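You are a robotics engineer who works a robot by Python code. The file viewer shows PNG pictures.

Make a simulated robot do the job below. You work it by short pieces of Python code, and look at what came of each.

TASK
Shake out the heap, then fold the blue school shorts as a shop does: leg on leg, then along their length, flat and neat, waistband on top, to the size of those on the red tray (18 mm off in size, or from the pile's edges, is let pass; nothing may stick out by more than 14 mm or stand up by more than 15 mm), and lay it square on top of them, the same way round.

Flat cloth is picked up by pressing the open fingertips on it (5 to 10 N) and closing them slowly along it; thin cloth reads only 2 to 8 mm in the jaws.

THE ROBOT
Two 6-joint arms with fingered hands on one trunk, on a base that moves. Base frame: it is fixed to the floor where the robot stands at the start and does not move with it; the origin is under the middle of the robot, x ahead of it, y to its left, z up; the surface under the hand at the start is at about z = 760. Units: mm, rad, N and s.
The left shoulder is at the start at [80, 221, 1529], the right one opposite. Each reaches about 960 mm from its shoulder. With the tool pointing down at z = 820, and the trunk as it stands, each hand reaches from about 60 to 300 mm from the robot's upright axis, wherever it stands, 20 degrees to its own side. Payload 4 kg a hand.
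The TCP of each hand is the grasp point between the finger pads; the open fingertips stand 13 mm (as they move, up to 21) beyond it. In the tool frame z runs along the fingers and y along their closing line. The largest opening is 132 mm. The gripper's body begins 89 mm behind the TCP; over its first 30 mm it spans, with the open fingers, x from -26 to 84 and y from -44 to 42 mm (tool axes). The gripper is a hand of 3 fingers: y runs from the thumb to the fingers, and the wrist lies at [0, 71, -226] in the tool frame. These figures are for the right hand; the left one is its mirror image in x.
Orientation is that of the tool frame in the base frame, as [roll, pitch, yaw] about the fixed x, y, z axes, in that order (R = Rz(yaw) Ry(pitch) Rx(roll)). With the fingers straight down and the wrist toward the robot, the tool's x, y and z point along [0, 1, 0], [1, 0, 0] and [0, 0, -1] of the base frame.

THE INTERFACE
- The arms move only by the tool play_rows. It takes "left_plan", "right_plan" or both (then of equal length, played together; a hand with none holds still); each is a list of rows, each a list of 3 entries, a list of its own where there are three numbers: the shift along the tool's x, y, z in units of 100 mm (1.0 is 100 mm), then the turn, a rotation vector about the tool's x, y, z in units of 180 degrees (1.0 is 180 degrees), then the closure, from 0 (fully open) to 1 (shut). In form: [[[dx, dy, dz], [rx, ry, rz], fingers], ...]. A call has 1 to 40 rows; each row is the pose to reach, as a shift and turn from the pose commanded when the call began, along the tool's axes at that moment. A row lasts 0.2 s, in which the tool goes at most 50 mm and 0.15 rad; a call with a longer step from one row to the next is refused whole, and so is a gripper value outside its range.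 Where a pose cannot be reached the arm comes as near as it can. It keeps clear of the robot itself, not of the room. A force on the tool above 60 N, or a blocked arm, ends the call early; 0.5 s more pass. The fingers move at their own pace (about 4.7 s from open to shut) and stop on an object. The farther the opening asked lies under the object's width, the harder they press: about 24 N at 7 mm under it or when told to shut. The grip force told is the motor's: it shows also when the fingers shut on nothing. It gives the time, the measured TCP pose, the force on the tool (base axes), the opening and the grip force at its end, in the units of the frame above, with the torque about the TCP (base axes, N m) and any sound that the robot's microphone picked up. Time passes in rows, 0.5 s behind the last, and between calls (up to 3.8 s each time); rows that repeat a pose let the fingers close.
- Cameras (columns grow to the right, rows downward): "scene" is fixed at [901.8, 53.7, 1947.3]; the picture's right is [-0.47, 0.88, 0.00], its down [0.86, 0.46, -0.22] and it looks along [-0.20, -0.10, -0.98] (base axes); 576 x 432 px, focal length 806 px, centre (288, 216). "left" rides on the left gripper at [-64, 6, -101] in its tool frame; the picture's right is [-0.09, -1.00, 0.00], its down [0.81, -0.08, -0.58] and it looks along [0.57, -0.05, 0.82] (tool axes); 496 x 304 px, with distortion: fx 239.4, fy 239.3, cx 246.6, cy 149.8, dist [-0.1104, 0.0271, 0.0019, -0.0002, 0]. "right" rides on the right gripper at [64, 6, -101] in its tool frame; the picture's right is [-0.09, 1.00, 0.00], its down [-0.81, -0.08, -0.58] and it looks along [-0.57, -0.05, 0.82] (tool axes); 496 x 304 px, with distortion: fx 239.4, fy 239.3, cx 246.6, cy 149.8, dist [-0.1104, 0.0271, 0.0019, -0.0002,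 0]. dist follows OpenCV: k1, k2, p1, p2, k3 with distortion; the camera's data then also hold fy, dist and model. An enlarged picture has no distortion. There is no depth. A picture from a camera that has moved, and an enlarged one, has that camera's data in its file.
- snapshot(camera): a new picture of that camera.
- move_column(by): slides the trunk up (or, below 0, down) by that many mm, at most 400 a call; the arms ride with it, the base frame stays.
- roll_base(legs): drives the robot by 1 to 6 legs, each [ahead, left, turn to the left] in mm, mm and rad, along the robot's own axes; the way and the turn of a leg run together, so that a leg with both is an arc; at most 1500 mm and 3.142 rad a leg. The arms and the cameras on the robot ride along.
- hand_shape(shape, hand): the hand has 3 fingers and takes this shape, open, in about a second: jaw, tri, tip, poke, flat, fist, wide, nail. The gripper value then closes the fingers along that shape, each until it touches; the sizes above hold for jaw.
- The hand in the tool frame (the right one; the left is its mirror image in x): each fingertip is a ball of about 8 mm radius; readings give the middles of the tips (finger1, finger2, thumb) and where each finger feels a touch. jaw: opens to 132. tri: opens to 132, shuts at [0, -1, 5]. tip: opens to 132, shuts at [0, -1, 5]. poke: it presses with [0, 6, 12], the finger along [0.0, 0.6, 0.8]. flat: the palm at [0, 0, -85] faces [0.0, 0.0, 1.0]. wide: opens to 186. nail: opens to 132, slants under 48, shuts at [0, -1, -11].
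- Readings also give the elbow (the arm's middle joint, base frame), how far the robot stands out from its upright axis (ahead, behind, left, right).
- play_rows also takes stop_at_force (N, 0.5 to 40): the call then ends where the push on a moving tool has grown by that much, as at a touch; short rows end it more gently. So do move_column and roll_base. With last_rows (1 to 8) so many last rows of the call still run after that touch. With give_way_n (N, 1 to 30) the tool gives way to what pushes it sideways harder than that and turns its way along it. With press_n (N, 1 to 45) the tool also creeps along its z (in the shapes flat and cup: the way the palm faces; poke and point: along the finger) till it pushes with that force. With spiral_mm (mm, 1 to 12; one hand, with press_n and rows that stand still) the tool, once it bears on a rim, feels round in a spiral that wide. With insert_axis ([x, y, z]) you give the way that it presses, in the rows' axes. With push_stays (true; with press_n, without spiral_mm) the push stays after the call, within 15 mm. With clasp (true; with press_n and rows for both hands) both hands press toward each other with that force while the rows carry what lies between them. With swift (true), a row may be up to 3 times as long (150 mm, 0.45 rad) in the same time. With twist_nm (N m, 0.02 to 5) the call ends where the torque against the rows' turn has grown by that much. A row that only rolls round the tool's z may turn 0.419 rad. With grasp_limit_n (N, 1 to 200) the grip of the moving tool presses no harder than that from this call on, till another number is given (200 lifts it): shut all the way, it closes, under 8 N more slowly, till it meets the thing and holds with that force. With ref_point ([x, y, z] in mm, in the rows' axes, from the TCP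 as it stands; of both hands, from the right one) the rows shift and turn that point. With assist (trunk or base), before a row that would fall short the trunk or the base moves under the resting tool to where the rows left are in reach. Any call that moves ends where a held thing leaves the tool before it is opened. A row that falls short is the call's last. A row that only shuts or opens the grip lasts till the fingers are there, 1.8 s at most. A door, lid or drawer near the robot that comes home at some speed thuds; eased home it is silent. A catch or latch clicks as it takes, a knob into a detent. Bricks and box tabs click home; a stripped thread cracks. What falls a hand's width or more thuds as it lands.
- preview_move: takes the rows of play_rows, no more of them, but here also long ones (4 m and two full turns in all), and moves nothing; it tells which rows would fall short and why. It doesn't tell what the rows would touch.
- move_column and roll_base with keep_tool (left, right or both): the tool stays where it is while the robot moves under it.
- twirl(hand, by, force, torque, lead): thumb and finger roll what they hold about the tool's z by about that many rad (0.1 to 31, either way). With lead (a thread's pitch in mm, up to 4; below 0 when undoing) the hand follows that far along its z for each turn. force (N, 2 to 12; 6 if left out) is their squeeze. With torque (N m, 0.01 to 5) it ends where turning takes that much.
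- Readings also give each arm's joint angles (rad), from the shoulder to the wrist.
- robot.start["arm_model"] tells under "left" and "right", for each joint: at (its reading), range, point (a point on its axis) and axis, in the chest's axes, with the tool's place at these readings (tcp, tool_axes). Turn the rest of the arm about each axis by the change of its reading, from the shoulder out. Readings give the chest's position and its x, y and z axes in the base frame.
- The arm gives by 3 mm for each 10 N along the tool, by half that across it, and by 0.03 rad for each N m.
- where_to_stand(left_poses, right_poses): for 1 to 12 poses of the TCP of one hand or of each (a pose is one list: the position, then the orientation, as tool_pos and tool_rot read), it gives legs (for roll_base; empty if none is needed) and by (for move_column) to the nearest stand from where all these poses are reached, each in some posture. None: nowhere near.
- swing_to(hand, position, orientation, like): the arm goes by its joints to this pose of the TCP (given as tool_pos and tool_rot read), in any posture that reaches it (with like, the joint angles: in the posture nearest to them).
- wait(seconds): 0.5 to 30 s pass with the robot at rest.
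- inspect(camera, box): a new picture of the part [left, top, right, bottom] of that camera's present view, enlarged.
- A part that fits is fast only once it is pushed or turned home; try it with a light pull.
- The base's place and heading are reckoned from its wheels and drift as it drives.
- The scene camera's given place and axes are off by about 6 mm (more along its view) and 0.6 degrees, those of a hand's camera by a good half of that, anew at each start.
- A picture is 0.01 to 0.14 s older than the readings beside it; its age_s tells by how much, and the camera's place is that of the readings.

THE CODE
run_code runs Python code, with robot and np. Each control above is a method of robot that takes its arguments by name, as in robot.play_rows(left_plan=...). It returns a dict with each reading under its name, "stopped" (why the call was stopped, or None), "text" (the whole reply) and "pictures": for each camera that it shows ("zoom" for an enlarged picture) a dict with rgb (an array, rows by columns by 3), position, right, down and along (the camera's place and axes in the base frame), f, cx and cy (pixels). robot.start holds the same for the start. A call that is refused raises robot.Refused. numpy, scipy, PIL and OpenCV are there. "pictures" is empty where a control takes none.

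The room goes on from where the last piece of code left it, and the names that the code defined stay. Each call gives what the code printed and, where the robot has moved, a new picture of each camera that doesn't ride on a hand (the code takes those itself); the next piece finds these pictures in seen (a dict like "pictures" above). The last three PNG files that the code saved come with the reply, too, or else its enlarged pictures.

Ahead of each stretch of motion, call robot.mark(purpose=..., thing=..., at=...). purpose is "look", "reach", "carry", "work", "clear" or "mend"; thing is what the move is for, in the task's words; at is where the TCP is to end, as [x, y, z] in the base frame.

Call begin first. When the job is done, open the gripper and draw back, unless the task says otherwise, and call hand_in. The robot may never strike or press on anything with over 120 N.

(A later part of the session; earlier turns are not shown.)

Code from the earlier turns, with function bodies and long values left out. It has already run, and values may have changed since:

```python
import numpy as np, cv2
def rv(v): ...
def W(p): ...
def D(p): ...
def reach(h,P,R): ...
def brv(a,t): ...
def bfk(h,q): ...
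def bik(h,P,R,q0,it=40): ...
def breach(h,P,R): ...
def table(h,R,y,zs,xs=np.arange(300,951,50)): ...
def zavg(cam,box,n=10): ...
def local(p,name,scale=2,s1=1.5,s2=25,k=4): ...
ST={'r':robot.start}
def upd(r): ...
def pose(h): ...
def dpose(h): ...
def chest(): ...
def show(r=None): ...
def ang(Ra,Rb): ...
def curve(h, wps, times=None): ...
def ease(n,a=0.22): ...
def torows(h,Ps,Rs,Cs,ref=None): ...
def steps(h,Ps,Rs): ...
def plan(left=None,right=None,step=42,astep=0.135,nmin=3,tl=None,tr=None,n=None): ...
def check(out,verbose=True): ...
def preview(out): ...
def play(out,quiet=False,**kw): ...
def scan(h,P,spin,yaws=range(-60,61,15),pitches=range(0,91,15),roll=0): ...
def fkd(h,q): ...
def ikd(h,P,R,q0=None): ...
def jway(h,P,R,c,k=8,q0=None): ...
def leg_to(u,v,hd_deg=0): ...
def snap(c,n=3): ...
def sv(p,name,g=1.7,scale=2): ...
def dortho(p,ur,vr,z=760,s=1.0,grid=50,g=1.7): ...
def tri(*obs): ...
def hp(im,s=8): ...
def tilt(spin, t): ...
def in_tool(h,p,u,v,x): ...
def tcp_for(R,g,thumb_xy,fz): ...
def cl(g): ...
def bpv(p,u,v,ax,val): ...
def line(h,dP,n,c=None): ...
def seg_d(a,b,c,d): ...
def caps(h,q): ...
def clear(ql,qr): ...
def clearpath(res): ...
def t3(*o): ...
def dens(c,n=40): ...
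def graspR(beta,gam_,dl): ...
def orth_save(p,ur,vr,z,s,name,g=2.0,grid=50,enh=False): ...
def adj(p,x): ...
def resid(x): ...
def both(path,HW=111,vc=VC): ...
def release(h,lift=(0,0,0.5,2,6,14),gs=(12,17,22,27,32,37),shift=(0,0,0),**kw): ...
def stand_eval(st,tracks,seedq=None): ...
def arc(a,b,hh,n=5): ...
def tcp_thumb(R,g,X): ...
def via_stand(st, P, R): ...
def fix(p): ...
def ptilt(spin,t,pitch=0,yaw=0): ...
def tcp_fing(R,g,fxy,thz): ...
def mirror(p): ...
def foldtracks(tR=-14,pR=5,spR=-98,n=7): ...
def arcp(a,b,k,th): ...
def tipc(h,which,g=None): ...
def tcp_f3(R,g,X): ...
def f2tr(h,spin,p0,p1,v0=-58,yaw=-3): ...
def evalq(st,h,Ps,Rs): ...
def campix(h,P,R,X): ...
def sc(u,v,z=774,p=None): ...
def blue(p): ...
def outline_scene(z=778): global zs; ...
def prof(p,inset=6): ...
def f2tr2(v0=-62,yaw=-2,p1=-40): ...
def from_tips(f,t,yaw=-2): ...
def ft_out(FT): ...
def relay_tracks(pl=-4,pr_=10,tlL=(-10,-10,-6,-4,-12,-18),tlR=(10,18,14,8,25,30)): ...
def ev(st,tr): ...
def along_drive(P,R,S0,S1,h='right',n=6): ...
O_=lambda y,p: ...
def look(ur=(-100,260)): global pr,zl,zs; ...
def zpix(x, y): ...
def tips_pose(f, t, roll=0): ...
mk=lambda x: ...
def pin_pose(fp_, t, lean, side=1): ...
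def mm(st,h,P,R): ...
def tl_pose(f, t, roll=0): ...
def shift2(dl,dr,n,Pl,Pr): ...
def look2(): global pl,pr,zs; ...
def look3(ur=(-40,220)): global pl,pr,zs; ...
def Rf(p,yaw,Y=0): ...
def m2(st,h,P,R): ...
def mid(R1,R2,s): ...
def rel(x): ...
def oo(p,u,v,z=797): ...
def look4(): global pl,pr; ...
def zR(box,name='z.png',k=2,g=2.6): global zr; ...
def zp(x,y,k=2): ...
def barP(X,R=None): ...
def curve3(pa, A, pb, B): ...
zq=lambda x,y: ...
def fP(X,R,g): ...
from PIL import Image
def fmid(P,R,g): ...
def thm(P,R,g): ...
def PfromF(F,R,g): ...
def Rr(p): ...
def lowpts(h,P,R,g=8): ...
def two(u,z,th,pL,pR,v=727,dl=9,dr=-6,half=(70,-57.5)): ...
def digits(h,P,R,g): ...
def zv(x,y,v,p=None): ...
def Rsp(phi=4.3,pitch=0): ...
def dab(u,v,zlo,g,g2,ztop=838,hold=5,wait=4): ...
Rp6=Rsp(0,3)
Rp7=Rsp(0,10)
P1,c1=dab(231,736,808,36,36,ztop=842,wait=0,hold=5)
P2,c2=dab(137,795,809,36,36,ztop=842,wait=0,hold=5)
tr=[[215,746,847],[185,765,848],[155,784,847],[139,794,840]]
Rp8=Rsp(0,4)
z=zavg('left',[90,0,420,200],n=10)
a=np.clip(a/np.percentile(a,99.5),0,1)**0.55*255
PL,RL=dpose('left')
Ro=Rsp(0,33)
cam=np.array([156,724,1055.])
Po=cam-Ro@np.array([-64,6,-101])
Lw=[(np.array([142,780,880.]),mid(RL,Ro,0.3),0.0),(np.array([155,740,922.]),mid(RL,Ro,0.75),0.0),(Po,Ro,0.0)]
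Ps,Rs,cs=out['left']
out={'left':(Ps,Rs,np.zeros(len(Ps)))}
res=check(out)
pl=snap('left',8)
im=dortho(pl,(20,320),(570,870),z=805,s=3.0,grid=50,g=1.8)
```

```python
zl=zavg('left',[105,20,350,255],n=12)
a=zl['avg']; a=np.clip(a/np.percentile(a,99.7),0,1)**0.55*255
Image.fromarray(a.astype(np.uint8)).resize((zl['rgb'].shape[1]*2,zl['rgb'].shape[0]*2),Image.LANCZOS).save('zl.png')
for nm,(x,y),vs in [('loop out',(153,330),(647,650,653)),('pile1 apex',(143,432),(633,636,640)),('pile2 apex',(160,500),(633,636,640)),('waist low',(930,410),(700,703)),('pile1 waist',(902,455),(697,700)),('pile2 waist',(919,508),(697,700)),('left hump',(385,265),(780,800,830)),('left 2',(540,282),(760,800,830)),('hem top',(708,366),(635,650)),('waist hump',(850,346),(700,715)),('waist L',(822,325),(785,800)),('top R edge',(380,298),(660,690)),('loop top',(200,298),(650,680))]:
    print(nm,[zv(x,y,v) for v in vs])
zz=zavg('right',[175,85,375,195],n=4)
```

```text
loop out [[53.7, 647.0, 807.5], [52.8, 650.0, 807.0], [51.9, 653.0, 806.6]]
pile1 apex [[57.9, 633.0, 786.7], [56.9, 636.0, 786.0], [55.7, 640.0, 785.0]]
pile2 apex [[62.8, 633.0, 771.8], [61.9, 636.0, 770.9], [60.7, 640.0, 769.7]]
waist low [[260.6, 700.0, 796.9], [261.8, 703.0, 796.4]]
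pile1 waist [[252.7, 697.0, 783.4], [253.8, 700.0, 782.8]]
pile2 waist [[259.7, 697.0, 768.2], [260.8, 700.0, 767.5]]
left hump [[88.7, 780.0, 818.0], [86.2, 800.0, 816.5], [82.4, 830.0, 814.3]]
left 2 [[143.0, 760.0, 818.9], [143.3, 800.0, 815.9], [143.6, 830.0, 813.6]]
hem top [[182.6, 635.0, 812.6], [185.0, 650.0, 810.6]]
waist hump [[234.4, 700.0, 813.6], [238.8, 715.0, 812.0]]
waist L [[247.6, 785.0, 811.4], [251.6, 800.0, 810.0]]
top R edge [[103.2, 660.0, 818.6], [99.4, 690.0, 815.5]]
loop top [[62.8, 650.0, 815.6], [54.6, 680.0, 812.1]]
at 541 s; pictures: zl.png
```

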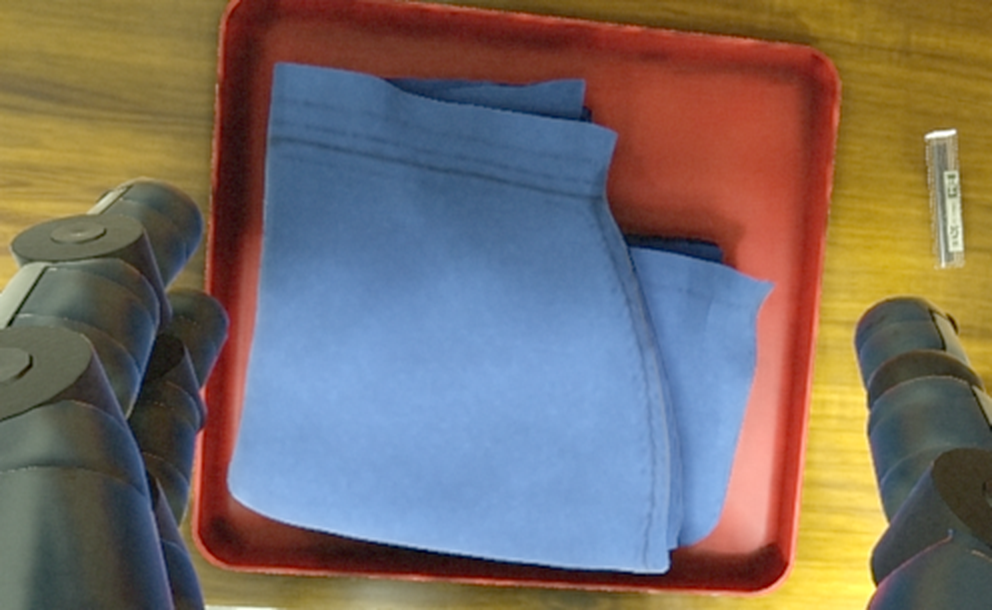

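```python
PL,RL=dpose('left'); PR,RR=dpose('right')
Lw=[(PL+np.array([-45,15,55]),RL,0.0)]; Rw=[(PR+np.array([-45,-20,90]),RR,0.0)]
out=plan(left=Lw,right=Rw,step=20)
res=check(out); print(clearpath(res))
robot.mark(purpose='clear',thing='blue school shorts',at=[float(x) for x in W(Lw[0][0])])
play(out)
look4()
```

```text
left rows 7 max err 0.0 min margin 0.57 at 6 end q [-0.55 -0.2   0.    1.99  0.41 -1.01  1.83] max dq 0.05
right rows 7 max err 0.0 min margin 0.52 at 6 end q [ 0.7  -0.04  0.    1.46  1.23 -1.32  2.48] max dq 0.10
arm gap (189, 'th', 'fing2') at 0 end (199, 'th', 'fing2')
None
t 542.6 stopped None chest [-346.  742. 1515.] base [518.3, 817.5, -0.325]
  left desk [112.  732.1 990.3] z [ 0.55  0.   -0.84] y [0. 1. 0.] F [0.3 0.3 0.9] gap 131.4 grip 0.0 q [-0.57 -0.2   0.    2.    0.39 -1.    1.84]
  right desk [105.7 470.5 928.4] z [ 0.13  0.78 -0.6 ] y [-0.98  0.03 -0.18] F [-4.2 -2.  -3.4] gap 131.4 grip 0.0 q [ 0.7  -0.05  0.    1.48  1.24 -1.33  2.48]
   left joints allow a turn about the tool's z of [1.571, -0.698]
   right joints allow a turn about the tool's z of [0.349, -1.222]
   the left forearm leant on something, up to 5 N 
   stops so far 1
at 543 s; pictures: scene, l.png, r.png
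```

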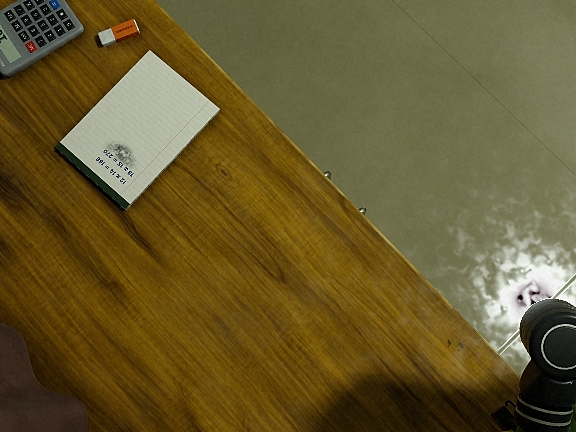

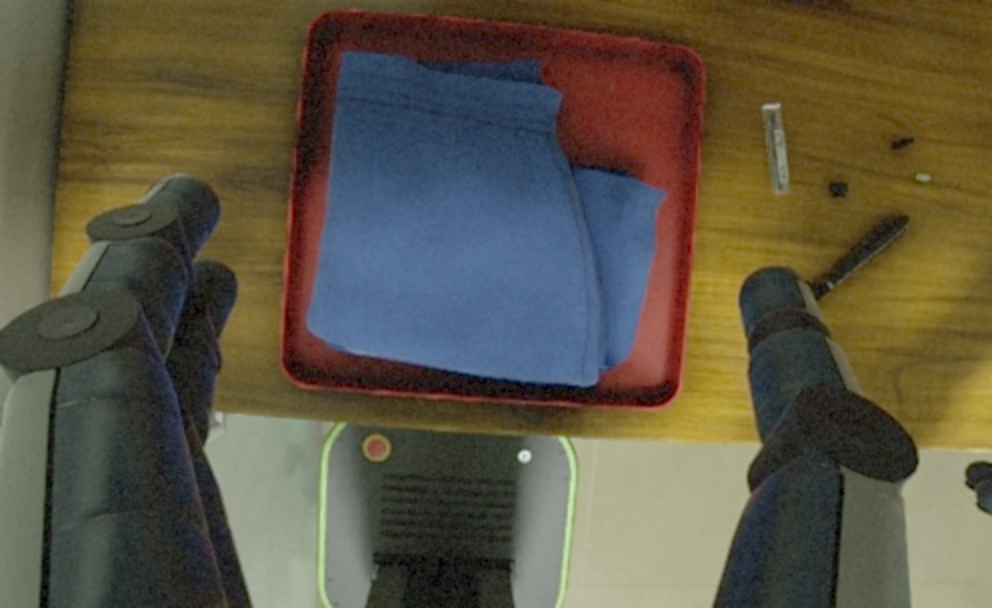

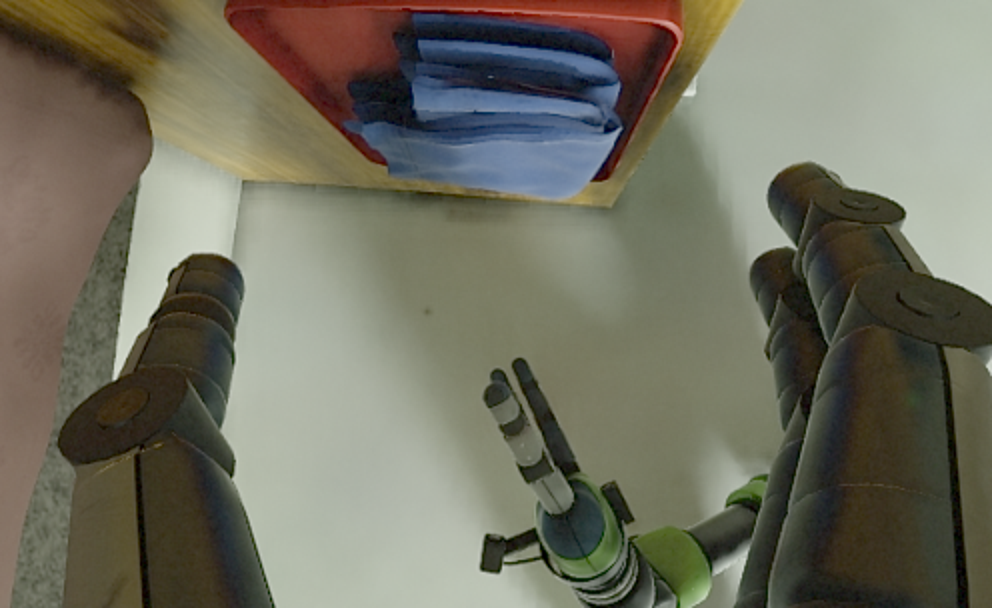

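```python
print(ST['r']['text'][-900:])
print(np.round(D(np.array(ST['r']['left_elbow']))))
r=robot.wait(seconds=1.0); print('-----'); print(r['text'][-900:]); upd(r)
zR([230,180,496,304],'z.png',k=2,g=2.2)
```

```text
91, -1.005, 1.841]
left_elbow: [637.0, 1031.0, 1140.0]
right_tool_pos: [853.8, 410.0, 928.4]
right_tool_rot: [-2.857, 0.889, -1.714]
right_ft_force: [-4.6, -0.5, -3.4]
right_ft_torque: [0.39, -0.72, -0.4]
right_finger_gap: 131.4
right_grip_force: 0.0
right_shape: jaw
right_fingertips: [[12.4, 74.1, 5.5], [-12.4, 74.2, 4.6], [-0.6, -74.7, 3.9]]
right_joint angles: [0.705, -0.047, 0.0, 1.478, 1.237, -1.33, 2.484]
right_elbow: [530.0, 565.0, 1139.0]
left joints allow a turn about the tool's z of: [1.571, -0.698]
right joints allow a turn about the tool's z of: [0.349, -1.222]
the left forearm leant on something, up to 5 N
trunk travel left (down, up): [-767.0, 73.0]
robot x, y, heading: [518.3, 817.5, -0.325]
stands out: [540.0, 290.0, 320.0, 510.0]
chest position: [516.3, 814.7, 1515.2]
chest axes: [[0.947, -0.3213, -0.0014], [0.3213, 0.947, 0.0012], [0.0009, -0.0015, 1.0]]
stops so far: 1
[-302.  986. 1140.]
-----
[11.5, 73.5, 5.1], [-0.7, -74.7, 4.6]]
left_joint angles: [-0.567, -0.204, 0.0, 2.0, 0.391, -1.005, 1.841]
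left_elbow: [637.0, 1031.0, 1140.0]
right_tool_pos: [853.7, 409.7, 928.6]
right_tool_rot: [-2.857, 0.889, -1.714]
right_ft_force: [-4.5, -0.7, -3.3]
right_mean force: [-4.64, -0.66, -3.36]
right_ft_torque: [0.42, -0.7, -0.39]
right_finger_gap: 131.4
right_grip_force: 0.0
right_shape: jaw
right_fingertips: [[12.4, 74.1, 5.5], [-12.4, 74.2, 4.6], [-0.6, -74.7, 3.9]]
right_joint angles: [0.705, -0.047, 0.0, 1.478, 1.237, -1.332, 2.484]
right_elbow: [530.0, 565.0, 1139.0]
the left forearm leant on something, up to 4 N
trunk travel left (down, up): [-767.0, 73.0]
robot x, y, heading: [518.3, 817.5, -0.325]
stands out: [540.0, 290.0, 320.0, 510.0]
chest position: [516.4, 814.6, 1515.2]
chest axes: [[0.947, -0.3213, -0.0014], [0.3213, 0.947, 0.0012], [0.0009, -0.0016, 1.0]]
stops so far: 1
at 544 s; pictures: scene, z.png
```

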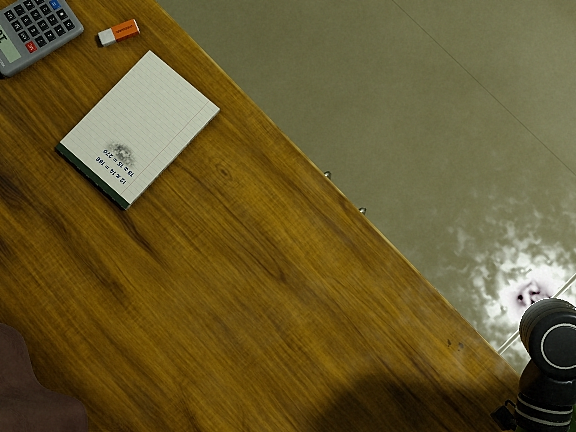

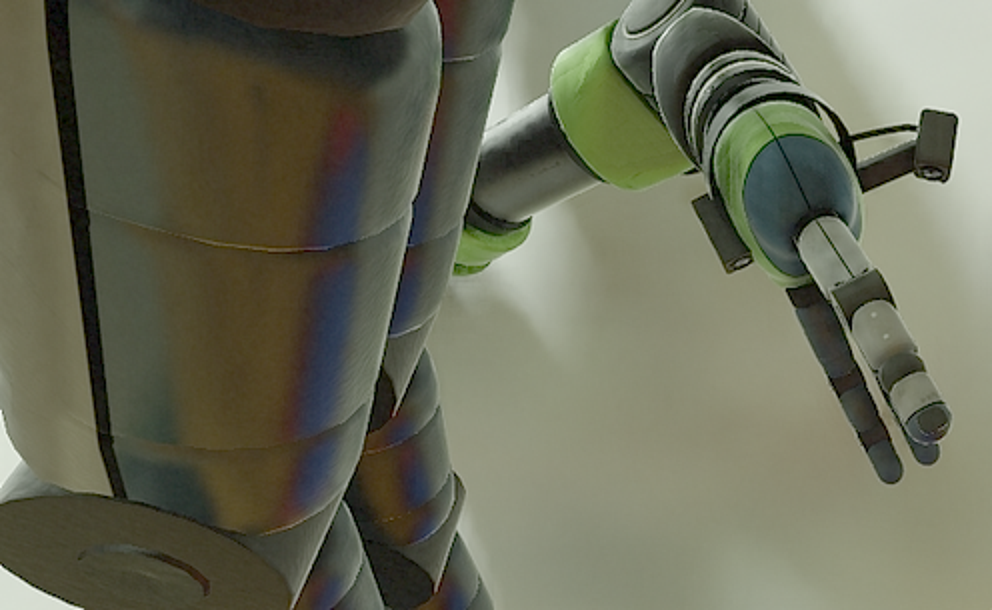

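```python
PL,RL=dpose('left')
Pn=np.array([156,714,945.])
out=plan(left=[(Pn,RL,0.0)],step=14)
res=check(out); print(clearpath(res))
robot.mark(purpose='mend',thing='left arm clear of its contact',at=[float(x) for x in W(Pn)])
play(out)
r=robot.wait(seconds=0.5); upd(r); print([l for l in r['text'].split('\n') if 'lean' in l or 'elbow' in l or 'sound' in l]); print(np.round(D(np.array(r['left_elbow']))))
look4()
```

```text
left rows 7 max err 0.0 min margin 0.59 at 0 end q [-0.54 -0.08  0.    1.74  0.45 -0.9   1.75] max dq 0.05
arm gap (165, 'th', 'fing2') at 6 end (165, 'th', 'fing2')
None
t 545.5 stopped None chest [-345.  743. 1515.] base [518.3, 817.5, -0.325]
  left desk [156.  714.7 945.8] z [ 0.55 -0.   -0.84] y [ 0.  1. -0.] F [-0.2 -0.2  1.4] gap 131.4 grip 0.0 q [-0.55 -0.09  0.    1.76  0.44 -0.9   1.75]
  right desk [105.5 470.6 928.7] z [ 0.13  0.78 -0.6 ] y [-0.98  0.03 -0.18] F [-4.3 -2.6 -3.3] gap 131.4 grip 0.1 q [ 0.7  -0.05  0.    1.48  1.24 -1.33  2.48]
   left joints allow a turn about the tool's z of [5.236, -0.698]
   the left forearm leant on something, up to 4 N 
   stops so far 1
['left_elbow: [665.0, 996.0, 1138.0]', 'right_elbow: [530.0, 565.0, 1139.0]']
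[-264.  962. 1138.]
at 546 s; pictures: scene, l.png, r.png
```

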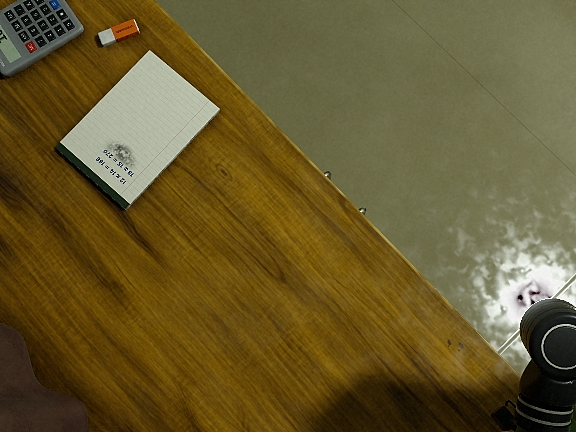

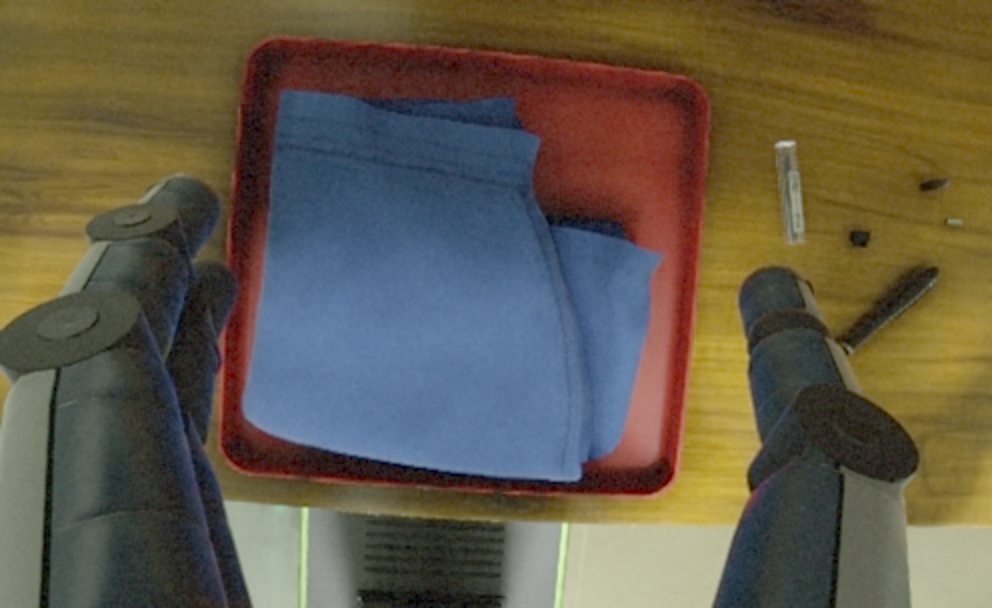

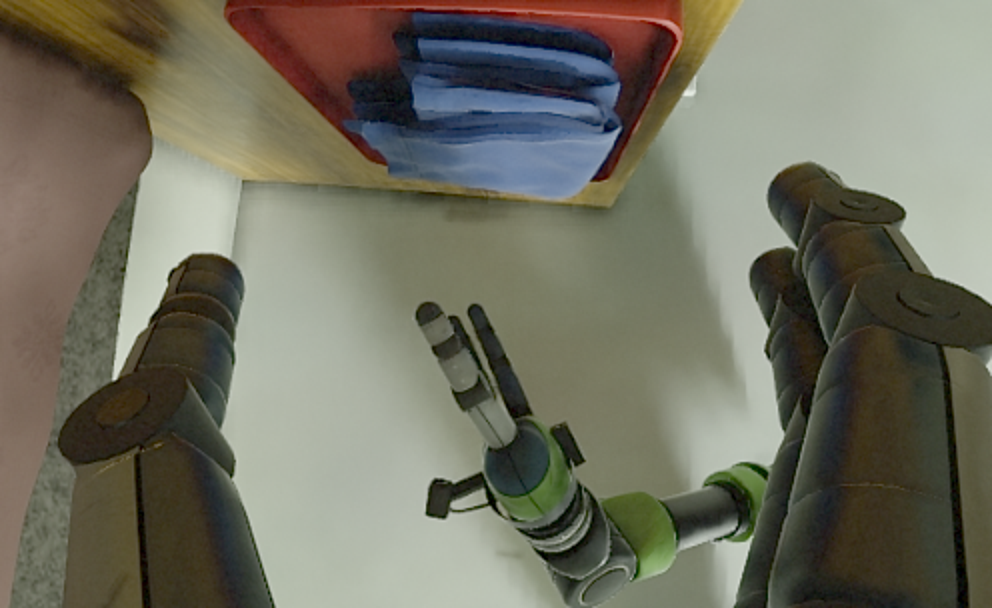

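Request:
hand_in()

```text
Handed in.
```

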